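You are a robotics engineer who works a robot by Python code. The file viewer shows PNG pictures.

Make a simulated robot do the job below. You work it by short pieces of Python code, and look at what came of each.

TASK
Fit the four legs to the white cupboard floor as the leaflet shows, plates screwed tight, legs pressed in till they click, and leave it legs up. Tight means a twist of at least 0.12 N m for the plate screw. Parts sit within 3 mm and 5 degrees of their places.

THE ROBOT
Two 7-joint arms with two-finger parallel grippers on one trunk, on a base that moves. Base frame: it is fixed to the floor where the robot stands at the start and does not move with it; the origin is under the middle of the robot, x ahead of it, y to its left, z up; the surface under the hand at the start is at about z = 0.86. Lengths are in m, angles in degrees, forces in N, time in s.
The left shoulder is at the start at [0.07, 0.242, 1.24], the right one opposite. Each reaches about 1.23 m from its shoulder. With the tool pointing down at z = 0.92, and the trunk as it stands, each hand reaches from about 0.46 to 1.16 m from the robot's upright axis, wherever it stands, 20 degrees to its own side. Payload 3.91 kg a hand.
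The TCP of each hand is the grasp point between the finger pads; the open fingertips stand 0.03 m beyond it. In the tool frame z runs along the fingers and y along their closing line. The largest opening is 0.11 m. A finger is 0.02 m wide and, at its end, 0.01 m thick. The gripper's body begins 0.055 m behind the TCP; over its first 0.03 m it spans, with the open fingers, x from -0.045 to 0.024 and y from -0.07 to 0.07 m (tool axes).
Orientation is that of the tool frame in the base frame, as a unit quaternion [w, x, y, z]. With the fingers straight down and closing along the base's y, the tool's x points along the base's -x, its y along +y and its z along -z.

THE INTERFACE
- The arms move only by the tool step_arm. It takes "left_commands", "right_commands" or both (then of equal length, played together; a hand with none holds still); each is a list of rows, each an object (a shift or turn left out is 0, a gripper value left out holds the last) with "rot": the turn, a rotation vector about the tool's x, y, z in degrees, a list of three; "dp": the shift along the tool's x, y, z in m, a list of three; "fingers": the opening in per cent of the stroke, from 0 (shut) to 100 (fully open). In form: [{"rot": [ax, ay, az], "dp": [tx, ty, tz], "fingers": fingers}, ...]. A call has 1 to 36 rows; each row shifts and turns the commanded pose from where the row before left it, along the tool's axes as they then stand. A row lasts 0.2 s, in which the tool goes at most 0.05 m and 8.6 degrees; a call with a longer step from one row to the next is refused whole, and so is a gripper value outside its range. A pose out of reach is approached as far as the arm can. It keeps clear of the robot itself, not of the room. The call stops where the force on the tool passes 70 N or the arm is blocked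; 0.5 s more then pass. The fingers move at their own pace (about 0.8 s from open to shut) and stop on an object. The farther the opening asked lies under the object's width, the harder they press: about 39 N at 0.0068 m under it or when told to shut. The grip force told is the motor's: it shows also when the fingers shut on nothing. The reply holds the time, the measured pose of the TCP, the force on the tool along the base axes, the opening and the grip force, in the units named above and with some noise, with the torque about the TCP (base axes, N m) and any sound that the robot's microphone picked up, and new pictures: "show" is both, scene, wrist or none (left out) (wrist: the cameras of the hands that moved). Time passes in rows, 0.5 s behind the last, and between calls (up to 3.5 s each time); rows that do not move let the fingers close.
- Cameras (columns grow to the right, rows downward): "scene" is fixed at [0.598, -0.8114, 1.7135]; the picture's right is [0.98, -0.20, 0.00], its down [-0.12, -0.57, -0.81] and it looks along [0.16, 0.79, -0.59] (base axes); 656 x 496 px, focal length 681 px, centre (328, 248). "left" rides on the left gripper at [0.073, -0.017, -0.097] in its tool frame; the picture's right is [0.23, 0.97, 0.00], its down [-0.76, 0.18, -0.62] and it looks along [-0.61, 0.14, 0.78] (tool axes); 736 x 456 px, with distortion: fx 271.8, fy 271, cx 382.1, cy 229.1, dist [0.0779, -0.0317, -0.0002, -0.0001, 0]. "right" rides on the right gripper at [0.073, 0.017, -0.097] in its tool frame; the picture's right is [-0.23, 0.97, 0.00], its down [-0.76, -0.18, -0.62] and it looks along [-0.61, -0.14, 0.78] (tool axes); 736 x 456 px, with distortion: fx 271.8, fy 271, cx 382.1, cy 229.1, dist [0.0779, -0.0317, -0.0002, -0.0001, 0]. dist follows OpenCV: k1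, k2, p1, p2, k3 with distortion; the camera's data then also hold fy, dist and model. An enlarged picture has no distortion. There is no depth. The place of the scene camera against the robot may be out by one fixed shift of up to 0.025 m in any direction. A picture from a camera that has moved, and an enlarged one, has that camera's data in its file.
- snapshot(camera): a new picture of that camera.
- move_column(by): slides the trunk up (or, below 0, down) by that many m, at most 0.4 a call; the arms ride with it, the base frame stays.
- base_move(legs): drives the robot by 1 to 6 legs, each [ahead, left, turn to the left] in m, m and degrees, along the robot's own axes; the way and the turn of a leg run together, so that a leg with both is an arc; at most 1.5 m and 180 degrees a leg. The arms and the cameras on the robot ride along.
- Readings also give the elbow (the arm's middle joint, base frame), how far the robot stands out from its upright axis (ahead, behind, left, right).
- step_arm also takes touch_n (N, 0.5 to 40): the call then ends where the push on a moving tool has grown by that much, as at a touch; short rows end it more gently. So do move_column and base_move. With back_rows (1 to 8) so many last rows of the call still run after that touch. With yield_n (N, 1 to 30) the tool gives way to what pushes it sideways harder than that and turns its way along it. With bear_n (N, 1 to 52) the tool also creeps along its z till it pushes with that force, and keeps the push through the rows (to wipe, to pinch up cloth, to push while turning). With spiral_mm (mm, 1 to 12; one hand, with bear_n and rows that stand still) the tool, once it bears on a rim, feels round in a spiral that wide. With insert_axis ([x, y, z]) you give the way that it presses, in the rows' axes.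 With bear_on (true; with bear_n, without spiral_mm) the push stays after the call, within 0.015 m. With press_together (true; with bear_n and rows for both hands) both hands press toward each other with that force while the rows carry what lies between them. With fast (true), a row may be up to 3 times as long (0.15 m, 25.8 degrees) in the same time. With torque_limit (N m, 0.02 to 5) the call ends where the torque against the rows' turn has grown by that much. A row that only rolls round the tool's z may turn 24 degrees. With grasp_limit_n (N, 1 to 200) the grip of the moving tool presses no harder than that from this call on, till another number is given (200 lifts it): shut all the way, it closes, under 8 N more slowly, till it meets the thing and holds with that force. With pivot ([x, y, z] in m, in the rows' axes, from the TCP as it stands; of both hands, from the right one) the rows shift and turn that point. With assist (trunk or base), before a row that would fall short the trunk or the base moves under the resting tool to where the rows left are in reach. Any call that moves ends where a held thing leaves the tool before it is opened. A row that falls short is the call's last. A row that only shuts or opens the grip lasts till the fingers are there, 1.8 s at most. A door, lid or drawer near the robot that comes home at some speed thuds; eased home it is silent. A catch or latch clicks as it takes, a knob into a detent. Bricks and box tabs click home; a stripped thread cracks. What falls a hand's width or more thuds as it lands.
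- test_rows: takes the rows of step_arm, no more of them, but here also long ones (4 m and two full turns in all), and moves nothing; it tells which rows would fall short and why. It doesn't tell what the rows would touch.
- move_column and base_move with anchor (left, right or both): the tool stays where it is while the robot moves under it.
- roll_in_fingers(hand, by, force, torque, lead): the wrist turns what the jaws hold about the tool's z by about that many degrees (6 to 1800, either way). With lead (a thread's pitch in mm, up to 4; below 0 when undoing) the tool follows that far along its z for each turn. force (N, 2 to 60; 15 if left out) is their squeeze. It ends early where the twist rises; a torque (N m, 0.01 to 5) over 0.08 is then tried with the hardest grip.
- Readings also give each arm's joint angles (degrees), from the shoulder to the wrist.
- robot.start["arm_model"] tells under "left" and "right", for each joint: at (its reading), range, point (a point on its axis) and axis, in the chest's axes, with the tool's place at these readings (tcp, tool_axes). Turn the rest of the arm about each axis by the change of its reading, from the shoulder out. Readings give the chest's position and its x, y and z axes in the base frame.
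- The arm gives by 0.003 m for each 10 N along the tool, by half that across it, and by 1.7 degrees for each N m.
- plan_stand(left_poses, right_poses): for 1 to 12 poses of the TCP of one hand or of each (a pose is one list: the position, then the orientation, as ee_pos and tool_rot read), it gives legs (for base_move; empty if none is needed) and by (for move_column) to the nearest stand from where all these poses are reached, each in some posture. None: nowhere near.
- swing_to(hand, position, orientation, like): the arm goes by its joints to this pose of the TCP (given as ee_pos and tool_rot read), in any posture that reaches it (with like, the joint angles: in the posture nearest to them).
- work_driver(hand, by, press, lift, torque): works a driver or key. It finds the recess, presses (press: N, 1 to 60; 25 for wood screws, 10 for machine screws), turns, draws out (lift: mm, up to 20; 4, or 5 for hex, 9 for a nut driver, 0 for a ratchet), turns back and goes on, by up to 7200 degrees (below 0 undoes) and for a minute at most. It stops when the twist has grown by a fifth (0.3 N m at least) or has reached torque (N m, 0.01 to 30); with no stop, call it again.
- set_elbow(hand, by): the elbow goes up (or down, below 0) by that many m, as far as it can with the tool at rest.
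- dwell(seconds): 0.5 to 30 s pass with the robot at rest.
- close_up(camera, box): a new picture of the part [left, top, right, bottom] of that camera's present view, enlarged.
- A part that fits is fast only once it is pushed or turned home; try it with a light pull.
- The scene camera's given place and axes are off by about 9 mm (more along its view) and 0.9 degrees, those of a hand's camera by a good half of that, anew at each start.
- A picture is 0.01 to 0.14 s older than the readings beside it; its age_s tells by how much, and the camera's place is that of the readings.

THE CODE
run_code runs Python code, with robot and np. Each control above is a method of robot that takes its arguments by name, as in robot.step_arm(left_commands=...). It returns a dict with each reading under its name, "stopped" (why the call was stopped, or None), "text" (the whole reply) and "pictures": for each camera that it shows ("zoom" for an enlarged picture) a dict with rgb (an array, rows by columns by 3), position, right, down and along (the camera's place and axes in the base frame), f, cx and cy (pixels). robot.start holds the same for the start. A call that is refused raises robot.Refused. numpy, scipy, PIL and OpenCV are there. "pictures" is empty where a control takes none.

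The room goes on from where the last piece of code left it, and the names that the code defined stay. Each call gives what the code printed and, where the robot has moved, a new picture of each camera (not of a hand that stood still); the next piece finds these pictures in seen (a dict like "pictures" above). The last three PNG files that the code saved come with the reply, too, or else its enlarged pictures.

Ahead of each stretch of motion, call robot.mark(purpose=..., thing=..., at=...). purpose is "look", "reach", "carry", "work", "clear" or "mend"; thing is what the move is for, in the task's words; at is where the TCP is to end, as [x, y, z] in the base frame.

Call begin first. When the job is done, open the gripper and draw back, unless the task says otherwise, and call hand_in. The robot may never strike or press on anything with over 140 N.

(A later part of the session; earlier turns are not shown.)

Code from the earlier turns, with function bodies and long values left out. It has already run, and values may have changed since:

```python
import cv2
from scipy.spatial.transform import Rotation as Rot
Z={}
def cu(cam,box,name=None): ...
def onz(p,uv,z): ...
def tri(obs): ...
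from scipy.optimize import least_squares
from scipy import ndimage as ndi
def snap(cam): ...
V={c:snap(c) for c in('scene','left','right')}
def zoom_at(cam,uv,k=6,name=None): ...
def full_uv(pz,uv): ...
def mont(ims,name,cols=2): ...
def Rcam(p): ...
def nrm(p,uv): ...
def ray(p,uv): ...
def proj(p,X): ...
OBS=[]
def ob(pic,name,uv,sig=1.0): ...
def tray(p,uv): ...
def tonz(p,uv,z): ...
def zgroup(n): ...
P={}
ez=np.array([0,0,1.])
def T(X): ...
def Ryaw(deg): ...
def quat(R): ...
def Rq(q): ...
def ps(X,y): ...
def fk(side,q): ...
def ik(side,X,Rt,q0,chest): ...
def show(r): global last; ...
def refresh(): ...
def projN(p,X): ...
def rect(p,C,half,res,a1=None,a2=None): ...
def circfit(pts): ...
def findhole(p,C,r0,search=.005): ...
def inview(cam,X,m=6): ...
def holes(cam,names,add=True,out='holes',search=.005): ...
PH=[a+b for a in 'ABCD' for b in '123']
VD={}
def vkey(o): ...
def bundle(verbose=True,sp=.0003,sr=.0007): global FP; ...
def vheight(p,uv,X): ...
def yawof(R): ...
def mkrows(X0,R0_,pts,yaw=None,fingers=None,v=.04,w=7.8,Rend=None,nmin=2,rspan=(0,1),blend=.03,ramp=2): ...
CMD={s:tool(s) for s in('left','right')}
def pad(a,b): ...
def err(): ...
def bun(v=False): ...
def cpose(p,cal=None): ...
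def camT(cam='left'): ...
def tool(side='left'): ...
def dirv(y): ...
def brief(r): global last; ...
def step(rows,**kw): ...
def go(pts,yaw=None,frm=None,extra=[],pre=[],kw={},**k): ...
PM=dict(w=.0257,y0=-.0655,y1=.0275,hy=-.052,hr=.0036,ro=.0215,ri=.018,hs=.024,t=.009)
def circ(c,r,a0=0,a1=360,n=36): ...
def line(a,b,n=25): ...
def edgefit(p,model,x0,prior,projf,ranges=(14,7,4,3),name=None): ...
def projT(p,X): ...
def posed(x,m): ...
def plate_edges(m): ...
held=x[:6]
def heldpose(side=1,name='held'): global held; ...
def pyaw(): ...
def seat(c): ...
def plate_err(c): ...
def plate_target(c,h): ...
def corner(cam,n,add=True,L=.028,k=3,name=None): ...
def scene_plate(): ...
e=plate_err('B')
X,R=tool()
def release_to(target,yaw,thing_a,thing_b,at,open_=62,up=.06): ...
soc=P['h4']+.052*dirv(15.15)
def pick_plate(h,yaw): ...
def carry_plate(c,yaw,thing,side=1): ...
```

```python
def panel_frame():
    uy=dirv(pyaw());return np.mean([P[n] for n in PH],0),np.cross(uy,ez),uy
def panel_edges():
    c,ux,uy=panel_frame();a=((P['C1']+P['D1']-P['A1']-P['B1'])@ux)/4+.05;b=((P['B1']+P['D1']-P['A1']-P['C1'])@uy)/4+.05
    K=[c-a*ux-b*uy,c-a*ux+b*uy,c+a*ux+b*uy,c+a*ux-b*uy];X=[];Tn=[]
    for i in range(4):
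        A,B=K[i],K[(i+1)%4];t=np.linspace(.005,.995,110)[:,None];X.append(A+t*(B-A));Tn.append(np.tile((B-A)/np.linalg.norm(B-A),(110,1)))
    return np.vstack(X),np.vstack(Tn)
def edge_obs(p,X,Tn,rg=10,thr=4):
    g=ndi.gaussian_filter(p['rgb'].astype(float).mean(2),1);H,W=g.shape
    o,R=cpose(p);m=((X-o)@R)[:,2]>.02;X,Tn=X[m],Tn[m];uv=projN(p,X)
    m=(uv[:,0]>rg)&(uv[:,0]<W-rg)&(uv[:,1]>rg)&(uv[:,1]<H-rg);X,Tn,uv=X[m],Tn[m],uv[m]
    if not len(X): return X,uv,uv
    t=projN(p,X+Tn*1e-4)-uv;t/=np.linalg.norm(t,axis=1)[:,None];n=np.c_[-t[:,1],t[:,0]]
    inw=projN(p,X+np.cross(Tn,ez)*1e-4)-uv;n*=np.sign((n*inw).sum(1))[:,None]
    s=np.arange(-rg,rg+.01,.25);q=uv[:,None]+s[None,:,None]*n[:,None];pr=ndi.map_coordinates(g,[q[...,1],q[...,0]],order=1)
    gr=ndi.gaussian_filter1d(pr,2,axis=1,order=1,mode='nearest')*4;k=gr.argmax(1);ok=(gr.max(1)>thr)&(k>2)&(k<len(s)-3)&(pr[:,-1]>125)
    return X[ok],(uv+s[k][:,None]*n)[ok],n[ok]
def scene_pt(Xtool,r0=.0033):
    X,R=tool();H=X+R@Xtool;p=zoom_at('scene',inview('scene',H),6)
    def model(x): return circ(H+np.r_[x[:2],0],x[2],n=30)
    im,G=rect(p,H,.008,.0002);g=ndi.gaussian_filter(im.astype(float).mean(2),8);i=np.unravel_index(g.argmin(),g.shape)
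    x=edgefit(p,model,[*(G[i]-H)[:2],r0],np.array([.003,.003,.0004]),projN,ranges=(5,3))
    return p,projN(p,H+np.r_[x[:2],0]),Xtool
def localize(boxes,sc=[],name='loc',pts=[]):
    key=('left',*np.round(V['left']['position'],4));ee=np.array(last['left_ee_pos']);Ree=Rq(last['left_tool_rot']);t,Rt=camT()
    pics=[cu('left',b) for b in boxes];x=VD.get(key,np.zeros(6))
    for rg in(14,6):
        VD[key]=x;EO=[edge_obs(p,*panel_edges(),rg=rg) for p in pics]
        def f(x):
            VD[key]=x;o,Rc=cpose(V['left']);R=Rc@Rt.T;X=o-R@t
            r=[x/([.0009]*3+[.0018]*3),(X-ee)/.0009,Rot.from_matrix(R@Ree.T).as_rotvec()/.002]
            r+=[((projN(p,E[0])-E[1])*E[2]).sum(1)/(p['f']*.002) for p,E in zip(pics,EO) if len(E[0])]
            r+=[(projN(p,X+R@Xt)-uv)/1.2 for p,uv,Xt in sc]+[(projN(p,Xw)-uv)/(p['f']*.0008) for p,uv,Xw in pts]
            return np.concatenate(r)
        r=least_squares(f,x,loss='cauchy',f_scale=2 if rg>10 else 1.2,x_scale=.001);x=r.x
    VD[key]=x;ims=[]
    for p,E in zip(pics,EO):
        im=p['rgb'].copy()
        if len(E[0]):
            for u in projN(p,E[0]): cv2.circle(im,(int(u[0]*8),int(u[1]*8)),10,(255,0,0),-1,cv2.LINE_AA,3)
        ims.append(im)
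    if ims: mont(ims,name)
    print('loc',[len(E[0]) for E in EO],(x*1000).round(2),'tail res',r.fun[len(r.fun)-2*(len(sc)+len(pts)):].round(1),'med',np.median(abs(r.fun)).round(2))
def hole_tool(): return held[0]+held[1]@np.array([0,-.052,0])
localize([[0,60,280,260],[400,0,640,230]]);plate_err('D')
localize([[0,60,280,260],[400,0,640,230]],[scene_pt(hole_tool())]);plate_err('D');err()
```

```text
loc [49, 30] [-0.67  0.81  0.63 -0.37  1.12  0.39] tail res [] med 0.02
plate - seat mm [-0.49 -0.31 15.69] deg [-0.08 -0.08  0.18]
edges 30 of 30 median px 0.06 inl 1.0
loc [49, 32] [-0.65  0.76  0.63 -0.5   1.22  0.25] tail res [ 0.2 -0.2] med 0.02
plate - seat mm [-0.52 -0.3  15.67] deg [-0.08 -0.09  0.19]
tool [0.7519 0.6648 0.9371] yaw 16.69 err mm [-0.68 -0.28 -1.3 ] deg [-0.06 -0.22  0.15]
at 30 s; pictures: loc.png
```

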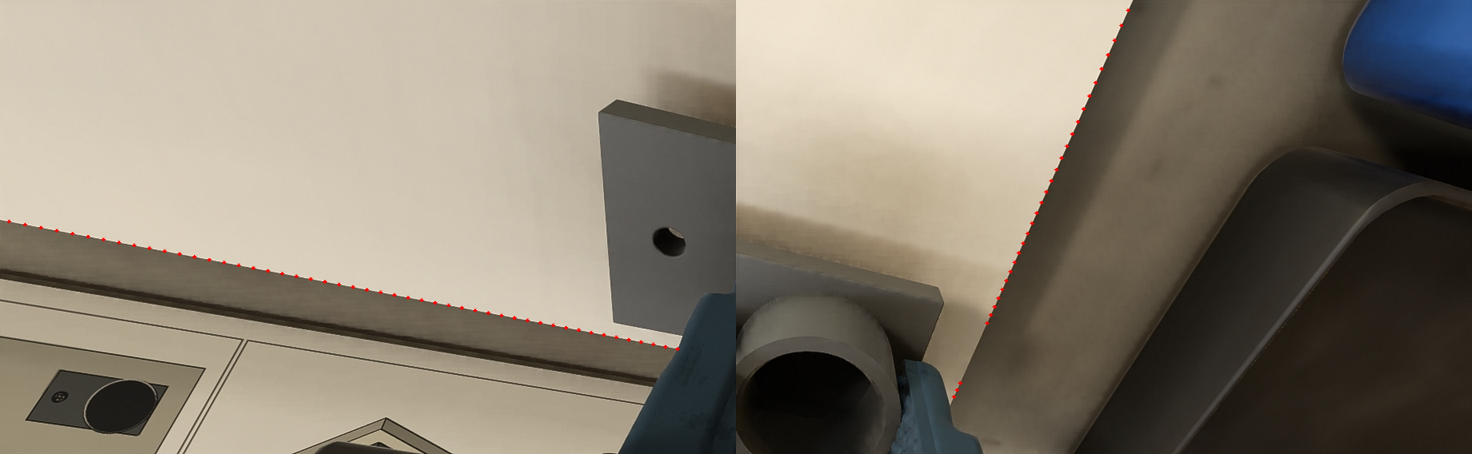

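```python
def insert_plate(c,thing):
    e=plate_err(c);X,R=CMD['left']
    go([X-[e[0],e[1],.004],X-e-ez*.0025],v=.004,blend=.001,ramp=1,extra=[{}],kw=dict(touch_n=14))
    refresh()
    if last['stopped']: CMD['left']=(np.r_[CMD['left'][0][:2],(tool()[0][2]+last['left_ee_pos'][2])/2],CMD['left'][1])
insert_plate('D','second plate')
localize([[0,60,280,260],[400,0,640,230]],[scene_pt(hole_tool())]);plate_err('D');err()
zoom_at('scene',inview('scene',P['D2']+ez*.02),6,'a');
```

```text
plate - seat mm [-0.52 -0.3  15.67] deg [-0.08 -0.09  0.19]
t: 31.3
left_ee_pos: [0.7543, 0.6663, 0.9227]
left_tool_rot: [0.0, -0.145, 0.989, 0.0]
left_force: [0.6, 0.5, 6.3]
left_wrist_torque: [-0.04, 0.14, 0.04]
left_width: 0.0416
left_grip_force: 38.7
left_joint angles: [53.6, 86.7, -65.2, 98.7, 86.1, -78.6, 28.7]
left_elbow: [0.2588, 0.7309, 1.2165]
--
edges 30 of 30 median px 0.03 inl 1.0
loc [44, 32] [ 0.82  0.47 -0.65  0.81  0.27  0.04] tail res [0.7 0.2] med 0.01
plate - seat mm [0.63 0.33 0.39] deg [-0.14  0.05  0.2 ]
tool [0.7531 0.6655 0.9218] yaw 16.7 err mm [0.03 0.09 1.6 ] deg [-0.12 -0.08  0.15]
at 31 s; pictures: scene, left, loc.png, a.png
```

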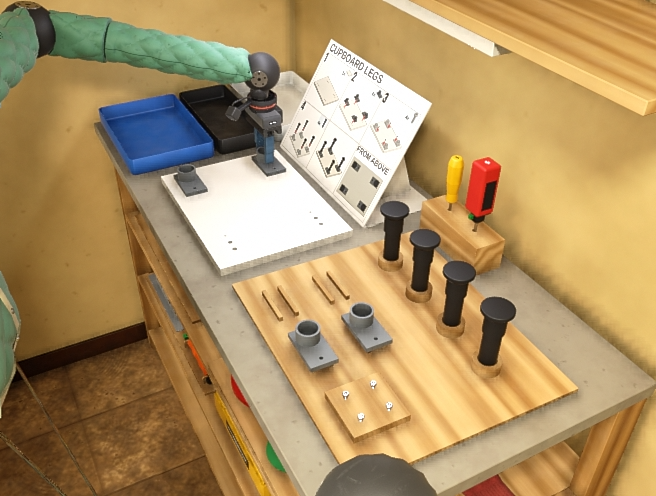

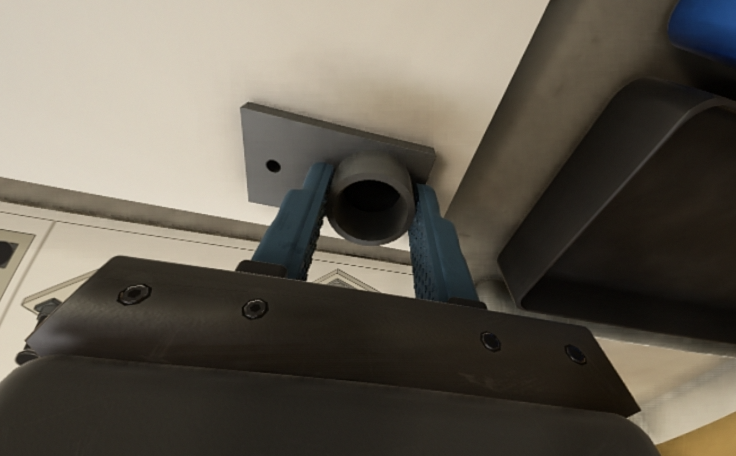

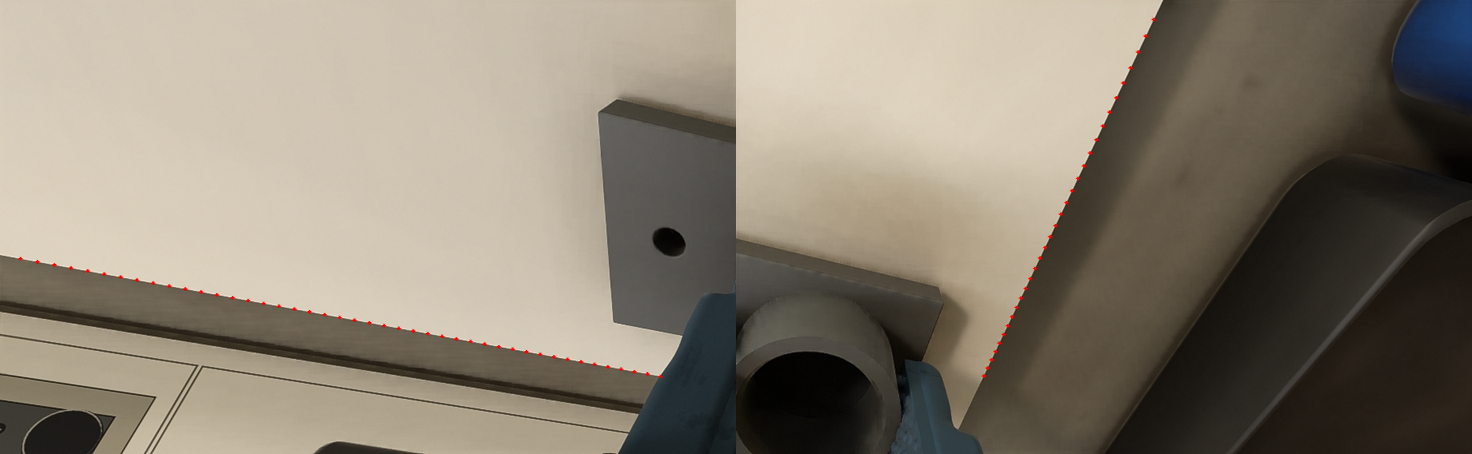

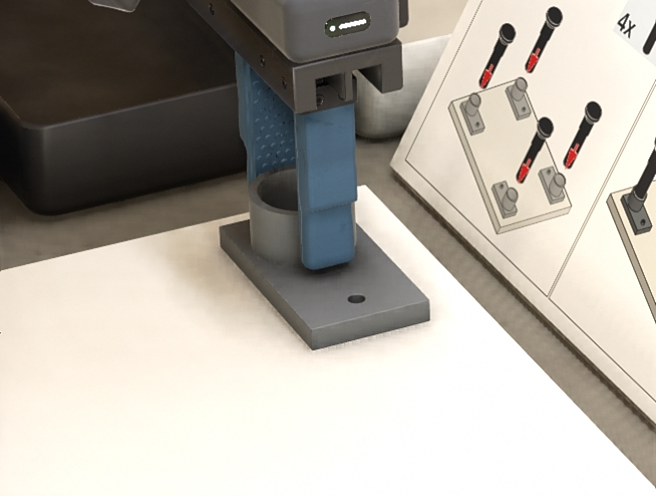

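```python
def release_to(target,yaw,thing_a,thing_b,at,open_=62,up=.075,via=[],blend=.04,**k):
    X,R=CMD['left']
    robot.mark(purpose='clear',thing=thing_a,at=(X+ez*.002).tolist())
    step([{'fingers':open_,'dp':[0,0,-.001]},{'dp':[0,0,-.001]}])
    assert last['left_width']>open_*.0011-.012
    robot.mark(purpose='reach',thing=thing_b,at=list(map(float,at)))
    return go([X+ez*up]+via+[target],yaw,blend=blend,**k)
soc=P['h2']+.052*dirv(15.15)
release_to([soc[0],soc[1],.975],15.2,'second plate','third plate',[soc[0],soc[1],.924])
refresh();holes('left',['C1','C2','C3','h1','h2'],out=None);bun();err()
SS=['s1','s2','s3','s4'];ims=[]
for cam in('left','scene'):
  for n in SS:
    uv=inview(cam,P[n])
    if uv is not None:
        p=zoom_at(cam,uv,6);Z[cam+n+'_a']=p;ims.append(rect(p,P[n],.009,.00006)[0]);print(cam,n)
mont(ims,'a',4)
```

```text
t: 33.2
left_ee_pos: [0.7535, 0.6647, 0.9202]
left_tool_rot: [0.0, -0.145, 0.989, 0.0]
left_force: [0.3, -0.6, -0.7]
left_wrist_torque: [0.0, 0.06, 0.03]
left_width: 0.068
left_grip_force: 0.0
left_joint angles: [53.5, 86.7, -65.1, 98.8, 86.0, -78.5, 28.8]
left_elbow: [0.2588, 0.7309, 1.2165]
--
t: 38.2
left_ee_pos: [0.8478, 0.0517, 0.9752]
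left_tool_rot: [-0.002, -0.134, 0.991, -0.001]
left_force: [0.2, -1.3, -0.8]
left_wrist_torque: [0.01, -0.01, 0.03]
left_width: 0.068
left_grip_force: 0.1
left_joint angles: [66.2, 37.3, -68.0, 110.1, 74.3, -102.3, 82.7]
left_elbow: [0.6182, 0.4938, 1.0698]
--
left C1 d mm [ 0.1  -0.86] r 5.16 e 0.04
left C2 d mm [ 0.05 -1.1 ] r 5.22 e 0.04
left C3 d mm [ 0.14 -1.17] r 2.87 e 0.03
left h2 d mm [-0.04  0.53] r 3.63 e 0.04
rms 0.34 left cal [ 5.5003  0.8036 -0.0116 -0.5066 -2.3019 -6.2375] sd [0.47 1.14 1.94 1.12 1.09 1.1 ] FP [0.0097 0.0555 0.0291]
{'block': (np.float64(0.8824), np.float64(2.2)), 'board': (np.float64(0.8693), np.float64(2.6)), 'panel': (np.float64(0.8782), np.float64(2.1)), 'plate': (np.float64(0.89), np.float64(2.1)), 'screw': (np.float64(0.8925), np.float64(2.2)), 'table': (np.float64(0.86), np.float64(6.0)), 'yhole': (np.float64(0.9282), np.float64(3.7)), 'ytop': (np.float64(1.0552), np.float64(2.9))}
tool [0.8467 0.0517 0.9746] yaw 15.31 err mm [-0.92  0.34 -0.38] deg [-0.05  0.05  0.11]
scene s1
scene s2
scene s3
scene s4
at 38 s; pictures: scene, left, a.png
```

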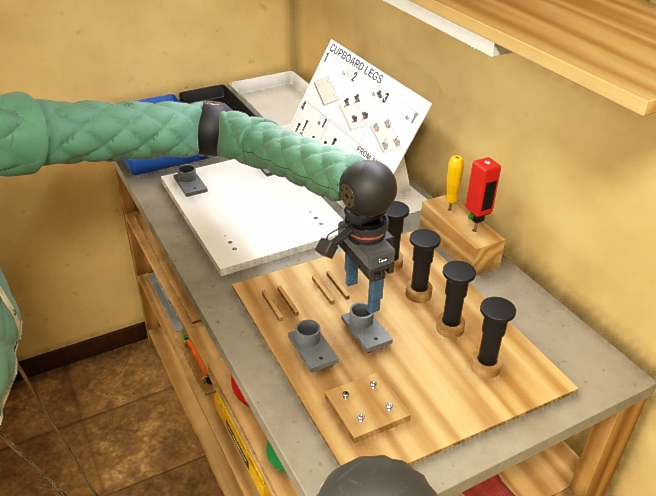

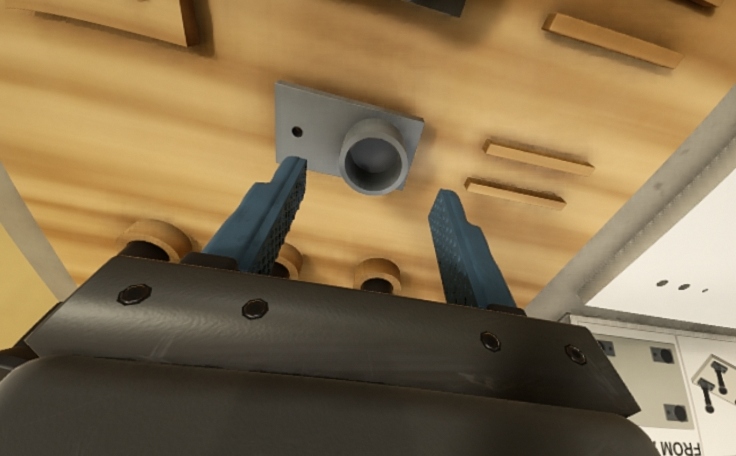

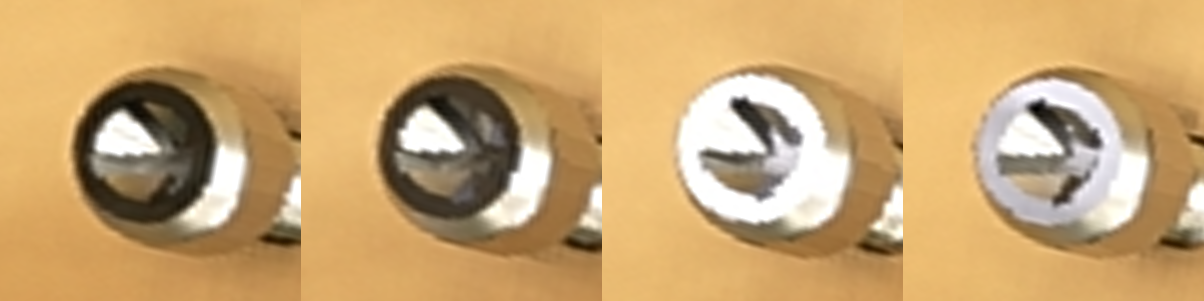

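```python
def carry_plate(c,yaw,thing,side=1):
    heldpose(side);Xt,Rt=plate_target(c,.017);X=CMD['left'][0]
    a=([[X[0],X[1],.99],[Xt[0],Xt[1],.99],Xt],yaw);k=dict(Rend=Rt,blend=.035,rspan=(.08,.97),w=8.4)
    t=robot.test_rows(left_commands=mkrows(*CMD['left'],*a,**k)[0])['text'];print(t);assert 'every row is in reach' in t
    robot.mark(purpose='carry',thing=thing,at=(Xt-ez*.017).tolist())
    go(*a,**k);refresh()
pick_plate('h2',15.2);carry_plate('C',-163.7,'third plate')
holes('left',['A1','A2','A3','h1'],out=None);bun();err();heldpose();plate_err('C')
zoom_at('scene',inview('scene',P['C2']+ez*.02),6,'a');
```

```text
t: 40.4
left_ee_pos: [0.8481, 0.053, 0.9242]
left_tool_rot: [-0.003, -0.134, 0.991, -0.001]
left_force: [0.1, 0.2, 1.4]
left_mean force: [-0.06, 0.23, 0.62]
left_wrist_torque: [-0.05, -0.05, -0.01]
left_width: 0.0414
left_grip_force: 39.3
left_joint angles: [63.1, 37.3, -69.6, 108.9, 70.8, -99.4, 81.4]
left_elbow: [0.6084, 0.4923, 1.0471]
--
edges 206 of 207 median px 0.02 inl 0.97
in hand [-0.26 -0.18 34.1 ] [0.08 0.07 0.22]
every row is in reach
t: 46.0
left_ee_pos: [0.8383, 0.3787, 0.9376]
left_tool_rot: [0.003, 0.989, 0.146, -0.001]
left_force: [-0.2, -0.6, 0.4]
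left_wrist_torque: [0.01, 0.0, 0.0]
left_width: 0.0414
left_grip_force: 39.1
left_joint angles: [67.2, 67.0, -73.7, 108.7, 80.2, -87.7, -122.6]
left_elbow: [0.4266, 0.6778, 1.1545]
--
rms 0.34 left cal [ 5.5003  0.8036 -0.0116 -0.5066 -2.3019 -6.2375] sd [0.47 1.14 1.94 1.12 1.09 1.1 ] FP [0.0097 0.0555 0.0291]
{'block': (np.float64(0.8824), np.float64(2.2)), 'board': (np.float64(0.8693), np.float64(2.6)), 'panel': (np.float64(0.8782), np.float64(2.1)), 'plate': (np.float64(0.89), np.float64(2.1)), 'screw': (np.float64(0.8925), np.float64(2.2)), 'table': (np.float64(0.86), np.float64(6.0)), 'yhole': (np.float64(0.9282), np.float64(3.7)), 'ytop': (np.float64(1.0552), np.float64(2.9))}
tool [0.8366 0.3777 0.9359] yaw -163.33 err mm [-1.95  0.2  -2.37] deg [-0.21  0.12  0.08]
edges 206 of 207 median px 0.23 inl 0.88
in hand [-0.34 -0.18 34.21] [0.16 0.19 0.19]
plate - seat mm [-2.1   0.05 14.52] deg [-0.11  0.02  0.11]
at 46 s; pictures: scene, left, held.png, a.png
```

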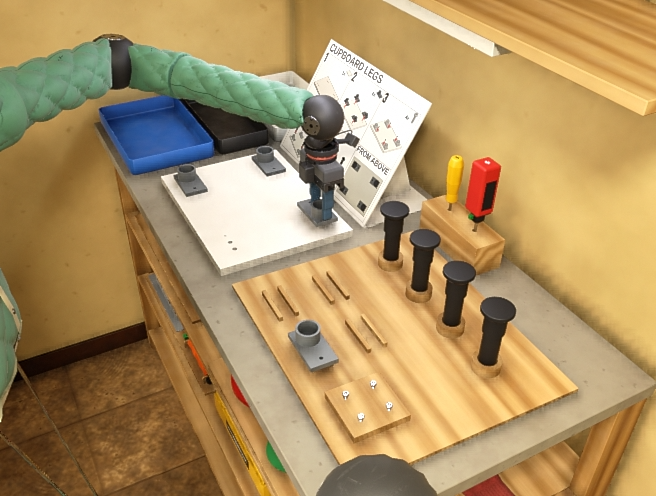

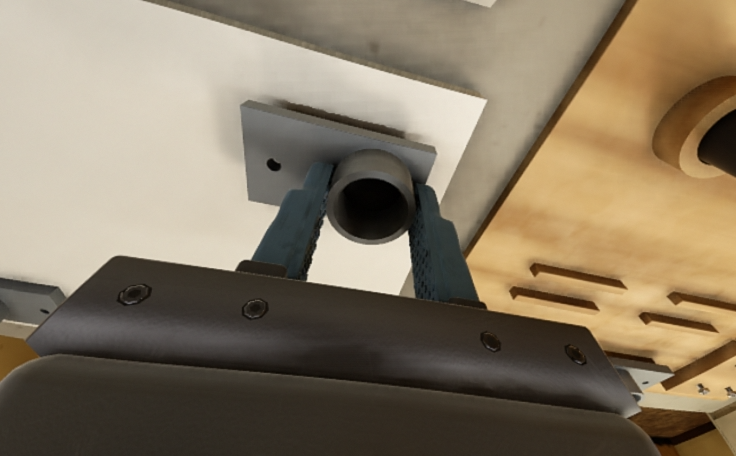

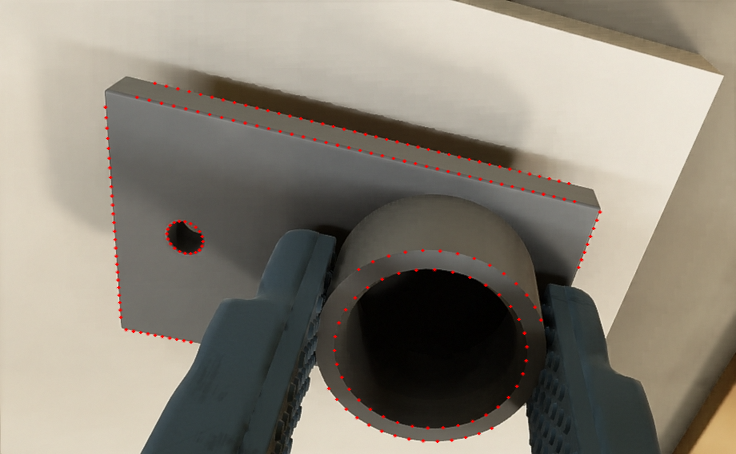

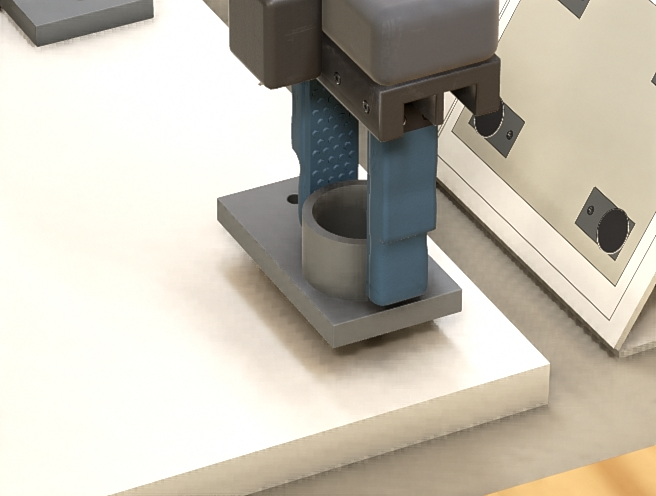

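```python
sa=Z['a']
def ptool(x): return held[0]+held[1]@np.array(x)
localize([[130,0,330,130],[330,40,530,210]]);plate_err('C')
sc=[(sa,np.array(uv),ptool(x)) for uv,x in [((334,325),[PM['w'],PM['y1'],0]),((461.5,291),[-PM['w'],PM['y1'],0]),((217,198),[PM['w'],PM['y0'],0])]]
X,R=tool();print([projN(p,X+R@x)-uv for p,uv,x in sc])
localize([[130,0,330,130],[330,40,530,210]],sc);plate_err('C');err()
```

```text
loc [23, 51] [ 0.7  -0.13 -2.45  0.49  1.66 -0.15] tail res [] med 0.03
plate - seat mm [-0.16  0.07 16.31] deg [-0.15 -0.04  0.18]
[array([-0.9972,  2.6225]), array([ 1.1441, -0.991 ]), array([-0.7383,  0.946 ])]
loc [23, 51] [ 0.66 -0.05 -2.69  0.28  1.47 -0.22] tail res [-0.8  1.6  1.  -1.4 -0.6  0.2] med 0.04
plate - seat mm [-0.15  0.17 16.56] deg [-0.15 -0.02  0.18]
tool [0.8385 0.3779 0.9379] yaw -163.26 err mm [-0.02  0.34 -0.33] deg [-0.26  0.07  0.14]
at 46 s; pictures: loc.png
```

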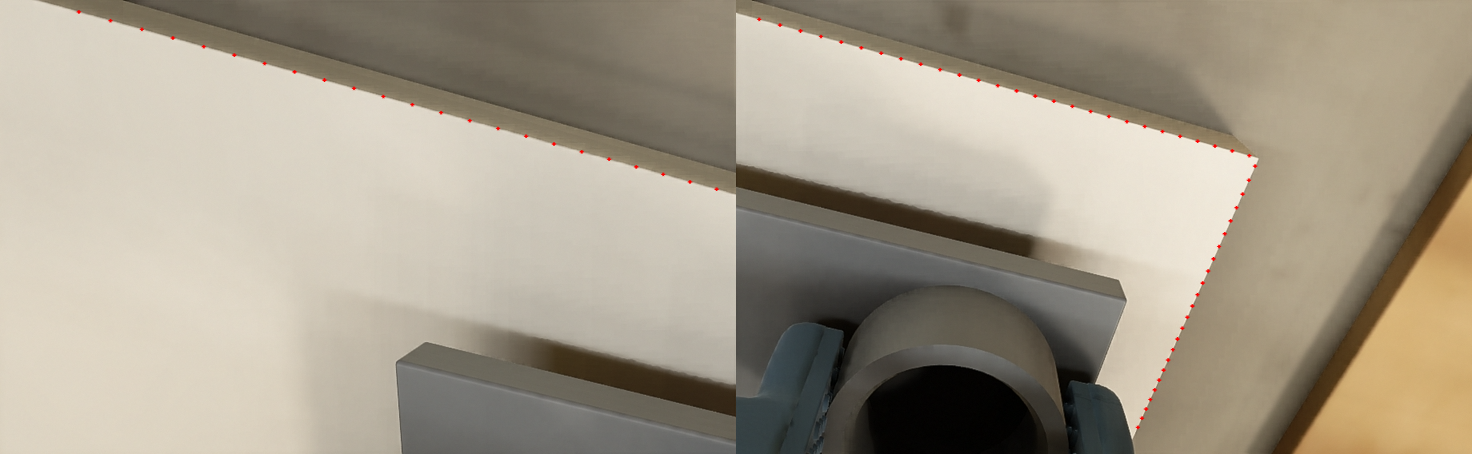

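```python
insert_plate('C','third plate')
localize([[130,0,330,130],[330,40,530,210]]);e=plate_err('C');err()
zoom_at('scene',inview('scene',P['C2']+ez*.02),6,'a');
```

```text
plate - seat mm [-0.15  0.17 16.56] deg [-0.15 -0.02  0.18]
t: 47.6
left_ee_pos: [0.839, 0.3783, 0.9228]
left_tool_rot: [-0.001, 0.989, 0.147, 0.0]
left_force: [-1.6, -2.2, 7.2]
left_wrist_torque: [0.19, -0.07, 0.06]
left_width: 0.0414
left_grip_force: 38.8
left_joint angles: [66.1, 66.6, -74.1, 108.2, 78.9, -86.6, -122.5]
left_elbow: [0.4298, 0.6752, 1.1496]
--
loc [23, 48] [ 0.29 -0.73 -1.06  0.46 -0.65 -0.23] tail res [] med 0.03
plate - seat mm [0.51 0.25 1.43] deg [ 0.18 -0.15  0.3 ]
tool [0.8391 0.3778 0.9228] yaw -163.13 err mm [0.42 0.4  3.6 ] deg [ 0.07 -0.05  0.27]
at 48 s; pictures: scene, left, loc.png, a.png
```

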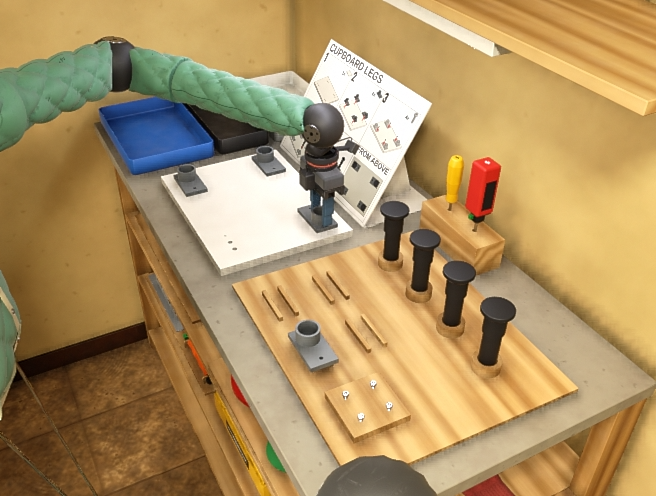

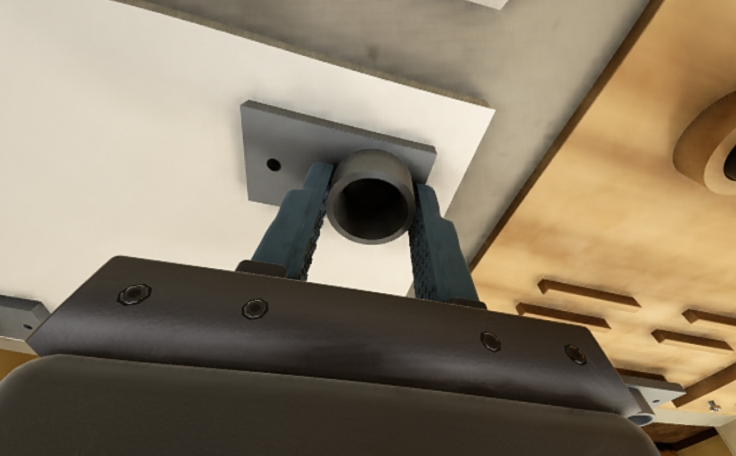

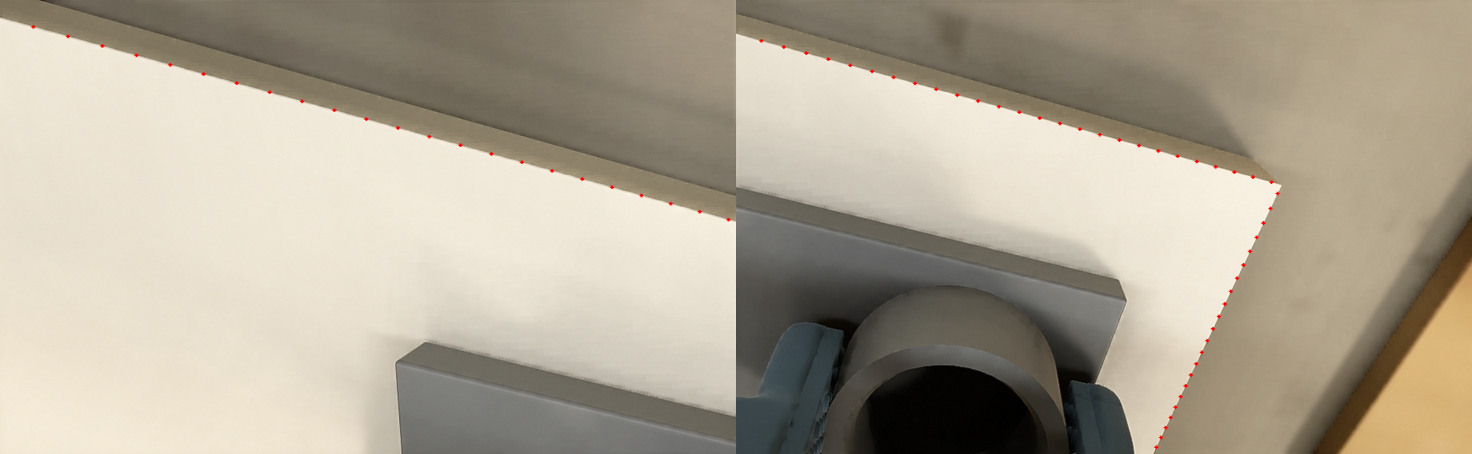

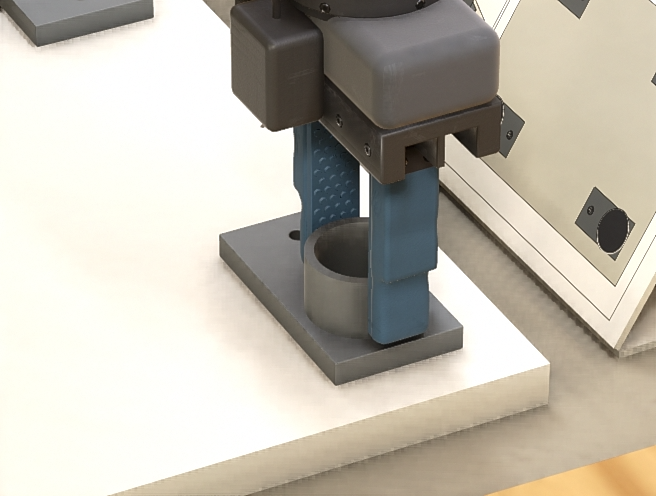

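```python
corner('left','cC')
soc=P['h1']+.052*dirv(15.15)
release_to([soc[0],soc[1],.975],-164.8,'third plate','fourth plate',[soc[0],soc[1],.924])
refresh();holes('left',['A1','A2','A3','h1'],out=None);corner('left','cA')
def bun(v=False): bundle(v,sp=.001,sr=.0018)
bun();err()
ims=[]
for cam in('left',):
  for n in SS:
    uv=inview(cam,P[n])
    if uv is not None:
        p=zoom_at(cam,uv,6);Z[cam+n+'_a']=p;ims.append(rect(p,P[n],.009,.00006)[0]);print(cam,n)
mont(ims,'a',4)
```

```text
edges 50 of 50 median px 0.0 inl 1.0
left cC d mm [0.13 0.18] 0.02
t: 49.7
left_ee_pos: [0.8389, 0.3786, 0.9216]
left_tool_rot: [-0.001, 0.989, 0.147, -0.001]
left_force: [0.1, -0.8, -0.4]
left_wrist_torque: [-0.03, -0.01, -0.01]
left_width: 0.0681
left_grip_force: 0.1
left_joint angles: [66.0, 66.6, -74.1, 108.2, 79.0, -86.7, -122.6]
left_elbow: [0.4288, 0.6731, 1.146]
--
t: 52.8
left_ee_pos: [0.7482, 0.0252, 0.9747]
left_tool_rot: [-0.001, 0.991, 0.135, -0.001]
left_force: [0.0, 0.6, 0.0]
left_wrist_torque: [0.01, -0.02, 0.02]
left_width: 0.0681
left_grip_force: 0.0
left_joint angles: [70.6, 39.5, -76.4, 122.2, 77.6, -98.5, -84.5]
left_elbow: [0.6206, 0.5087, 1.1046]
--
left h1 d mm [-1.32 -0.46] r 3.67 e 0.05
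rms 0.3 left cal [ 5.6104  0.7098 -0.582  -0.4716 -2.4293 -6.1597] sd [0.39 1.13 1.54 1.26 1.28 1.32] FP [0.0097 0.0557 0.0293]
{'block': (np.float64(0.8829), np.float64(2.0)), 'board': (np.float64(0.8697), np.float64(2.4)), 'panel': (np.float64(0.8786), np.float64(1.9)), 'plate': (np.float64(0.8905), np.float64(1.9)), 'screw': (np.float64(0.893), np.float64(2.0)), 'table': (np.float64(0.86), np.float64(6.0)), 'yhole': (np.float64(0.9287), np.float64(3.6)), 'ytop': (np.float64(1.0557), np.float64(2.8))}
tool [0.7463 0.0238 0.9735] yaw -164.47 err mm [-0.04 -0.29 -1.46] deg [-0.02  0.22  0.33]
left s1
left s2
left s3
left s4
at 53 s; pictures: scene, left, a.png
```

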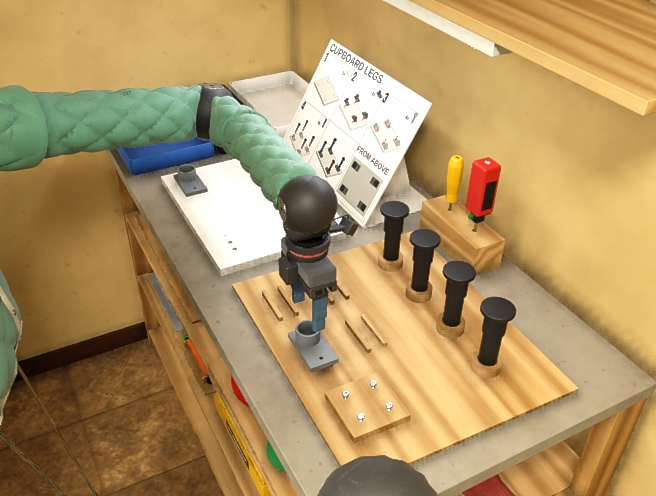

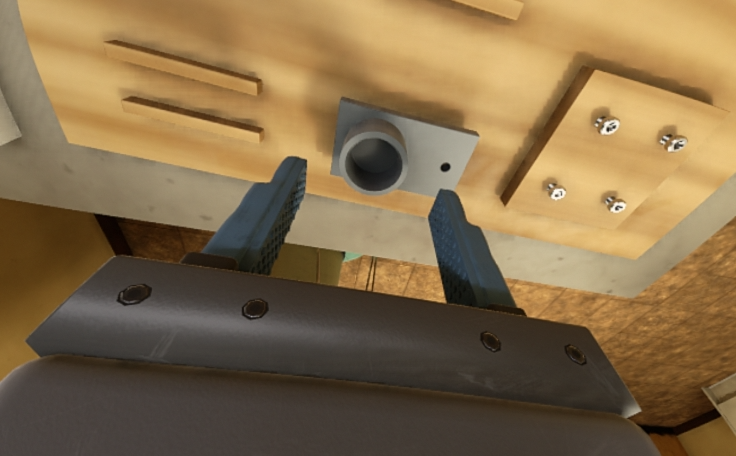

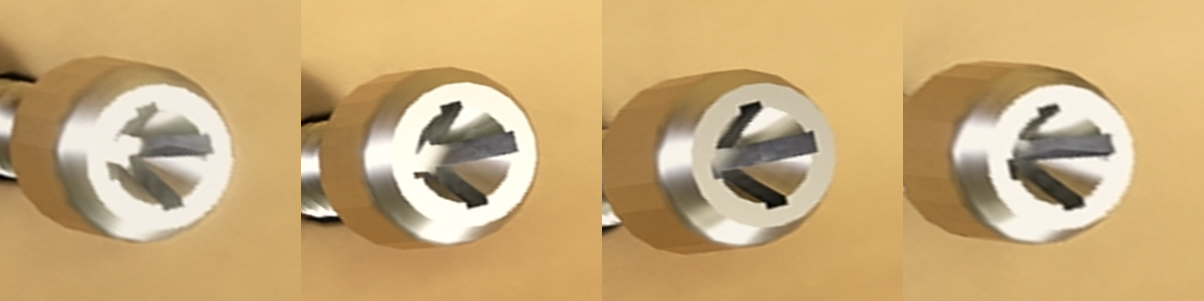

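```python
OBS[:]=[o for o in OBS if o['name'] not in SS]
ims=[]
for cam,cs in [('left',[(164,156),(165,156),(162,155),(160,155)]),('scene',[(146,152),(148,149),(146,148),(143,152)])]:
    for n,c in zip(SS,cs):
        p=Z[cam+n+'_a'];C=P[n]+np.array([-(c[1]-150),-(c[0]-150),0])*.00006
        x=edgefit(p,lambda x:circ(C+np.r_[x[:2],0],x[2],n=30),[0,0,.00425],np.array([.0005,.0005,.00005]),projN,ranges=(2.5,2));print(cam,n,(x*1000).round(2))
        ob(p,n,projN(p,C+np.r_[x[:2],0]),p['f']*(.0003 if cam=='scene' else .001));OBS[-1]['auto']=1
bun();print({n:P[n] for n in SS})
pick_plate('h1',-164.8);carry_plate('A',16.3,'fourth plate',side=-1)
heldpose(-1);err();plate_err('A')
zoom_at('scene',inview('scene',P['A2']+ez*.02),6,'a');
```

```text
edges 28 of 30 median px 0.07 inl 1.0
left s1 [-0.04  0.28  4.34]
edges 28 of 30 median px 0.11 inl 1.0
left s2 [0.07 0.15 4.33]
edges 30 of 30 median px 0.13 inl 1.0
left s3 [0.   0.08 4.31]
edges 28 of 30 median px 0.08 inl 1.0
left s4 [-0.1   0.16  4.33]
edges 30 of 30 median px 0.03 inl 1.0
scene s1 [0.03 0.12 4.26]
edges 30 of 30 median px 0.05 inl 1.0
scene s2 [0.12 0.04 4.26]
edges 29 of 30 median px 0.09 inl 1.0
scene s3 [-0.   -0.2   4.35]
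edges 30 of 30 median px 0.12 inl 1.0
scene s4 [ 0.02 -0.26  4.27]
rms 0.28 left cal [ 5.5493  0.6912 -0.6092 -0.3461 -2.2507 -5.864 ] sd [0.38 1.13 1.53 1.24 1.26 1.31] FP [0.0097 0.0557 0.0293]
{'block': (np.float64(0.8827), np.float64(2.0)), 'board': (np.float64(0.8703), np.float64(2.5)), 'panel': (np.float64(0.8785), np.float64(1.9)), 'plate': (np.float64(0.8904), np.float64(1.9)), 'screw': (np.float64(0.8934), np.float64(1.9)), 'table': (np.float64(0.86), np.float64(6.0)), 'yhole': (np.float64(0.9285), np.float64(3.7)), 'ytop': (np.float64(1.0556), np.float64(2.9))}
{'s1': array([ 0.7823, -0.111 ,  0.8934]), 's2': array([ 0.8304, -0.0981,  0.8934]), 's3': array([ 0.8435, -0.1462,  0.8934]), 's4': array([ 0.7953, -0.1593,  0.8934])}
t: 54.9
left_ee_pos: [0.7478, 0.0255, 0.9257]
left_tool_rot: [-0.001, 0.991, 0.135, -0.001]
left_force: [0.6, 0.0, 1.3]
left_mean force: [0.07, 0.13, 0.43]
left_wrist_torque: [-0.03, 0.0, -0.04]
left_width: 0.0421
left_grip_force: 39.2
left_joint angles: [67.6, 39.5, -78.6, 121.1, 73.3, -95.9, -85.5]
left_elbow: [0.6097, 0.5083, 1.0789]
--
edges 199 of 207 median px 0.24 inl 0.99
in hand [-0.4  -0.16 34.99] [-0.11  0.55  0.46]
every row is in reach
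t: 60.6
left_ee_pos: [0.6458, 0.322, 0.9387]
left_tool_rot: [0.003, -0.147, 0.989, 0.0]
left_force: [0.9, -0.4, -0.6]
left_wrist_torque: [-0.01, -0.05, -0.03]
left_width: 0.0421
left_grip_force: 39.0
left_joint angles: [52.9, 77.6, -64.7, 134.8, 76.4, -86.9, 72.6]
left_elbow: [0.3265, 0.7147, 1.1638]
--
edges 198 of 207 median px 0.24 inl 0.96
in hand [-0.45 -0.13 35.03] [-0.15  0.56  0.41]
tool [0.6436 0.3207 0.9384] yaw 16.83 err mm [-1.55 -0.31 -1.13] deg [-0.15  0.18  0.02]
plate - seat mm [-1.61 -0.36 15.82] deg [-0.12  0.2   0.07]
at 61 s; pictures: scene, left, held.png, a.png
```

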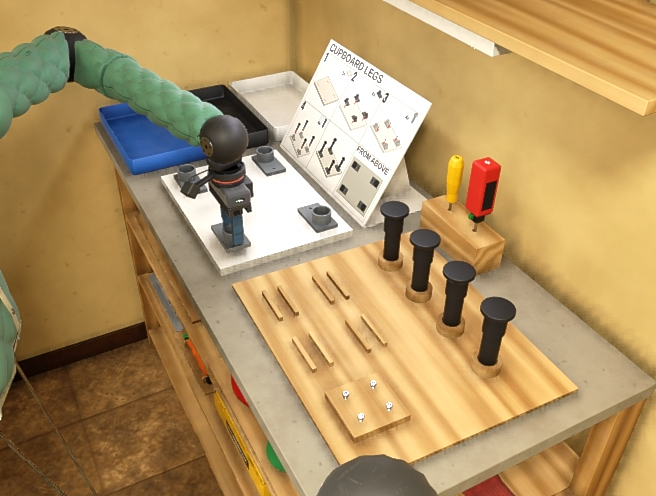

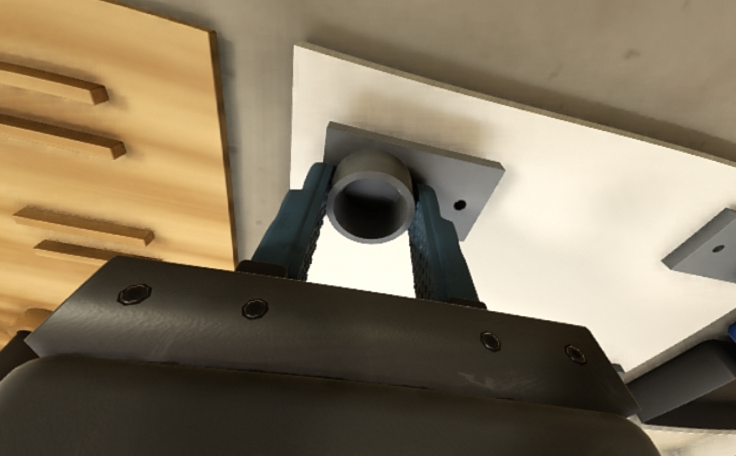

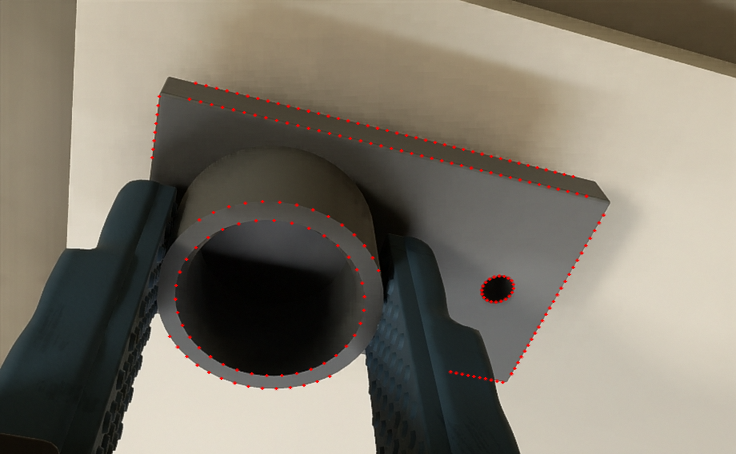

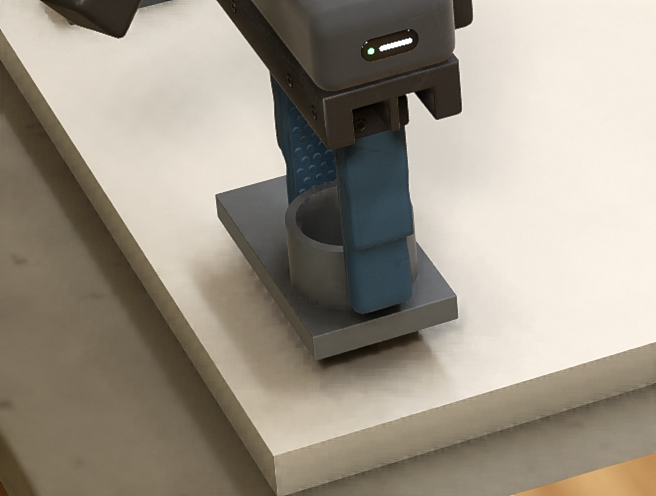

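```python
sa=Z['a'];BX=[[260,25,460,165],[450,70,700,200]]
sc=[(sa,np.array(uv),ptool(x)) for uv,x in [((313,335),[PM['w'],PM['y1'],0]),((457.5,294),[-PM['w'],PM['y1'],0]),((215.5,196),[PM['w'],PM['y0'],0])]]
localize(BX,sc);e=plate_err('A');err()
if np.hypot(*e[:2])<.0015:
    insert_plate('A','fourth plate')
    localize(BX);e=plate_err('A');err()
    zoom_at('scene',inview('scene',P['A2']+ez*.02),6,'a')
cu('scene',[440,150,525,240],'S2dr');
```

```text
loc [48, 42] [-0.51  1.76  0.87 -0.19  0.61  0.06] tail res [-0.6  2.6 -0.4  2.4 -0.7 -1. ] med 0.05
plate - seat mm [ 0.28  0.25 16.26] deg [-0.09  0.2   0.09]
tool [0.6455 0.3213 0.9388] yaw 16.85 err mm [ 0.34  0.28 -0.7 ] deg [-0.12  0.18  0.04]
plate - seat mm [ 0.28  0.25 16.26] deg [-0.09  0.2   0.09]
t: 62.1
left_ee_pos: [0.6464, 0.3215, 0.9227]
left_tool_rot: [0.003, -0.146, 0.989, 0.0]
left_force: [0.6, 1.9, 6.8]
left_wrist_torque: [-0.02, 0.06, -0.03]
left_width: 0.0421
left_grip_force: 38.8
left_joint angles: [51.7, 77.3, -65.4, 134.3, 74.8, -85.9, 72.5]
left_elbow: [0.3291, 0.7119, 1.159]
--
loc [43, 39] [-0.    0.59  0.33  0.33 -0.25  0.74] tail res [] med 0.01
plate - seat mm [-0.13 -0.29  0.14] deg [0.04 0.2  0.05]
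tool [0.6451 0.3207 0.9227] yaw 16.81 err mm [ 0.21 -0.09  1.94] deg [0.01 0.18 0.  ]
at 62 s; pictures: scene, left, loc.png, a.png, S2dr.png
```

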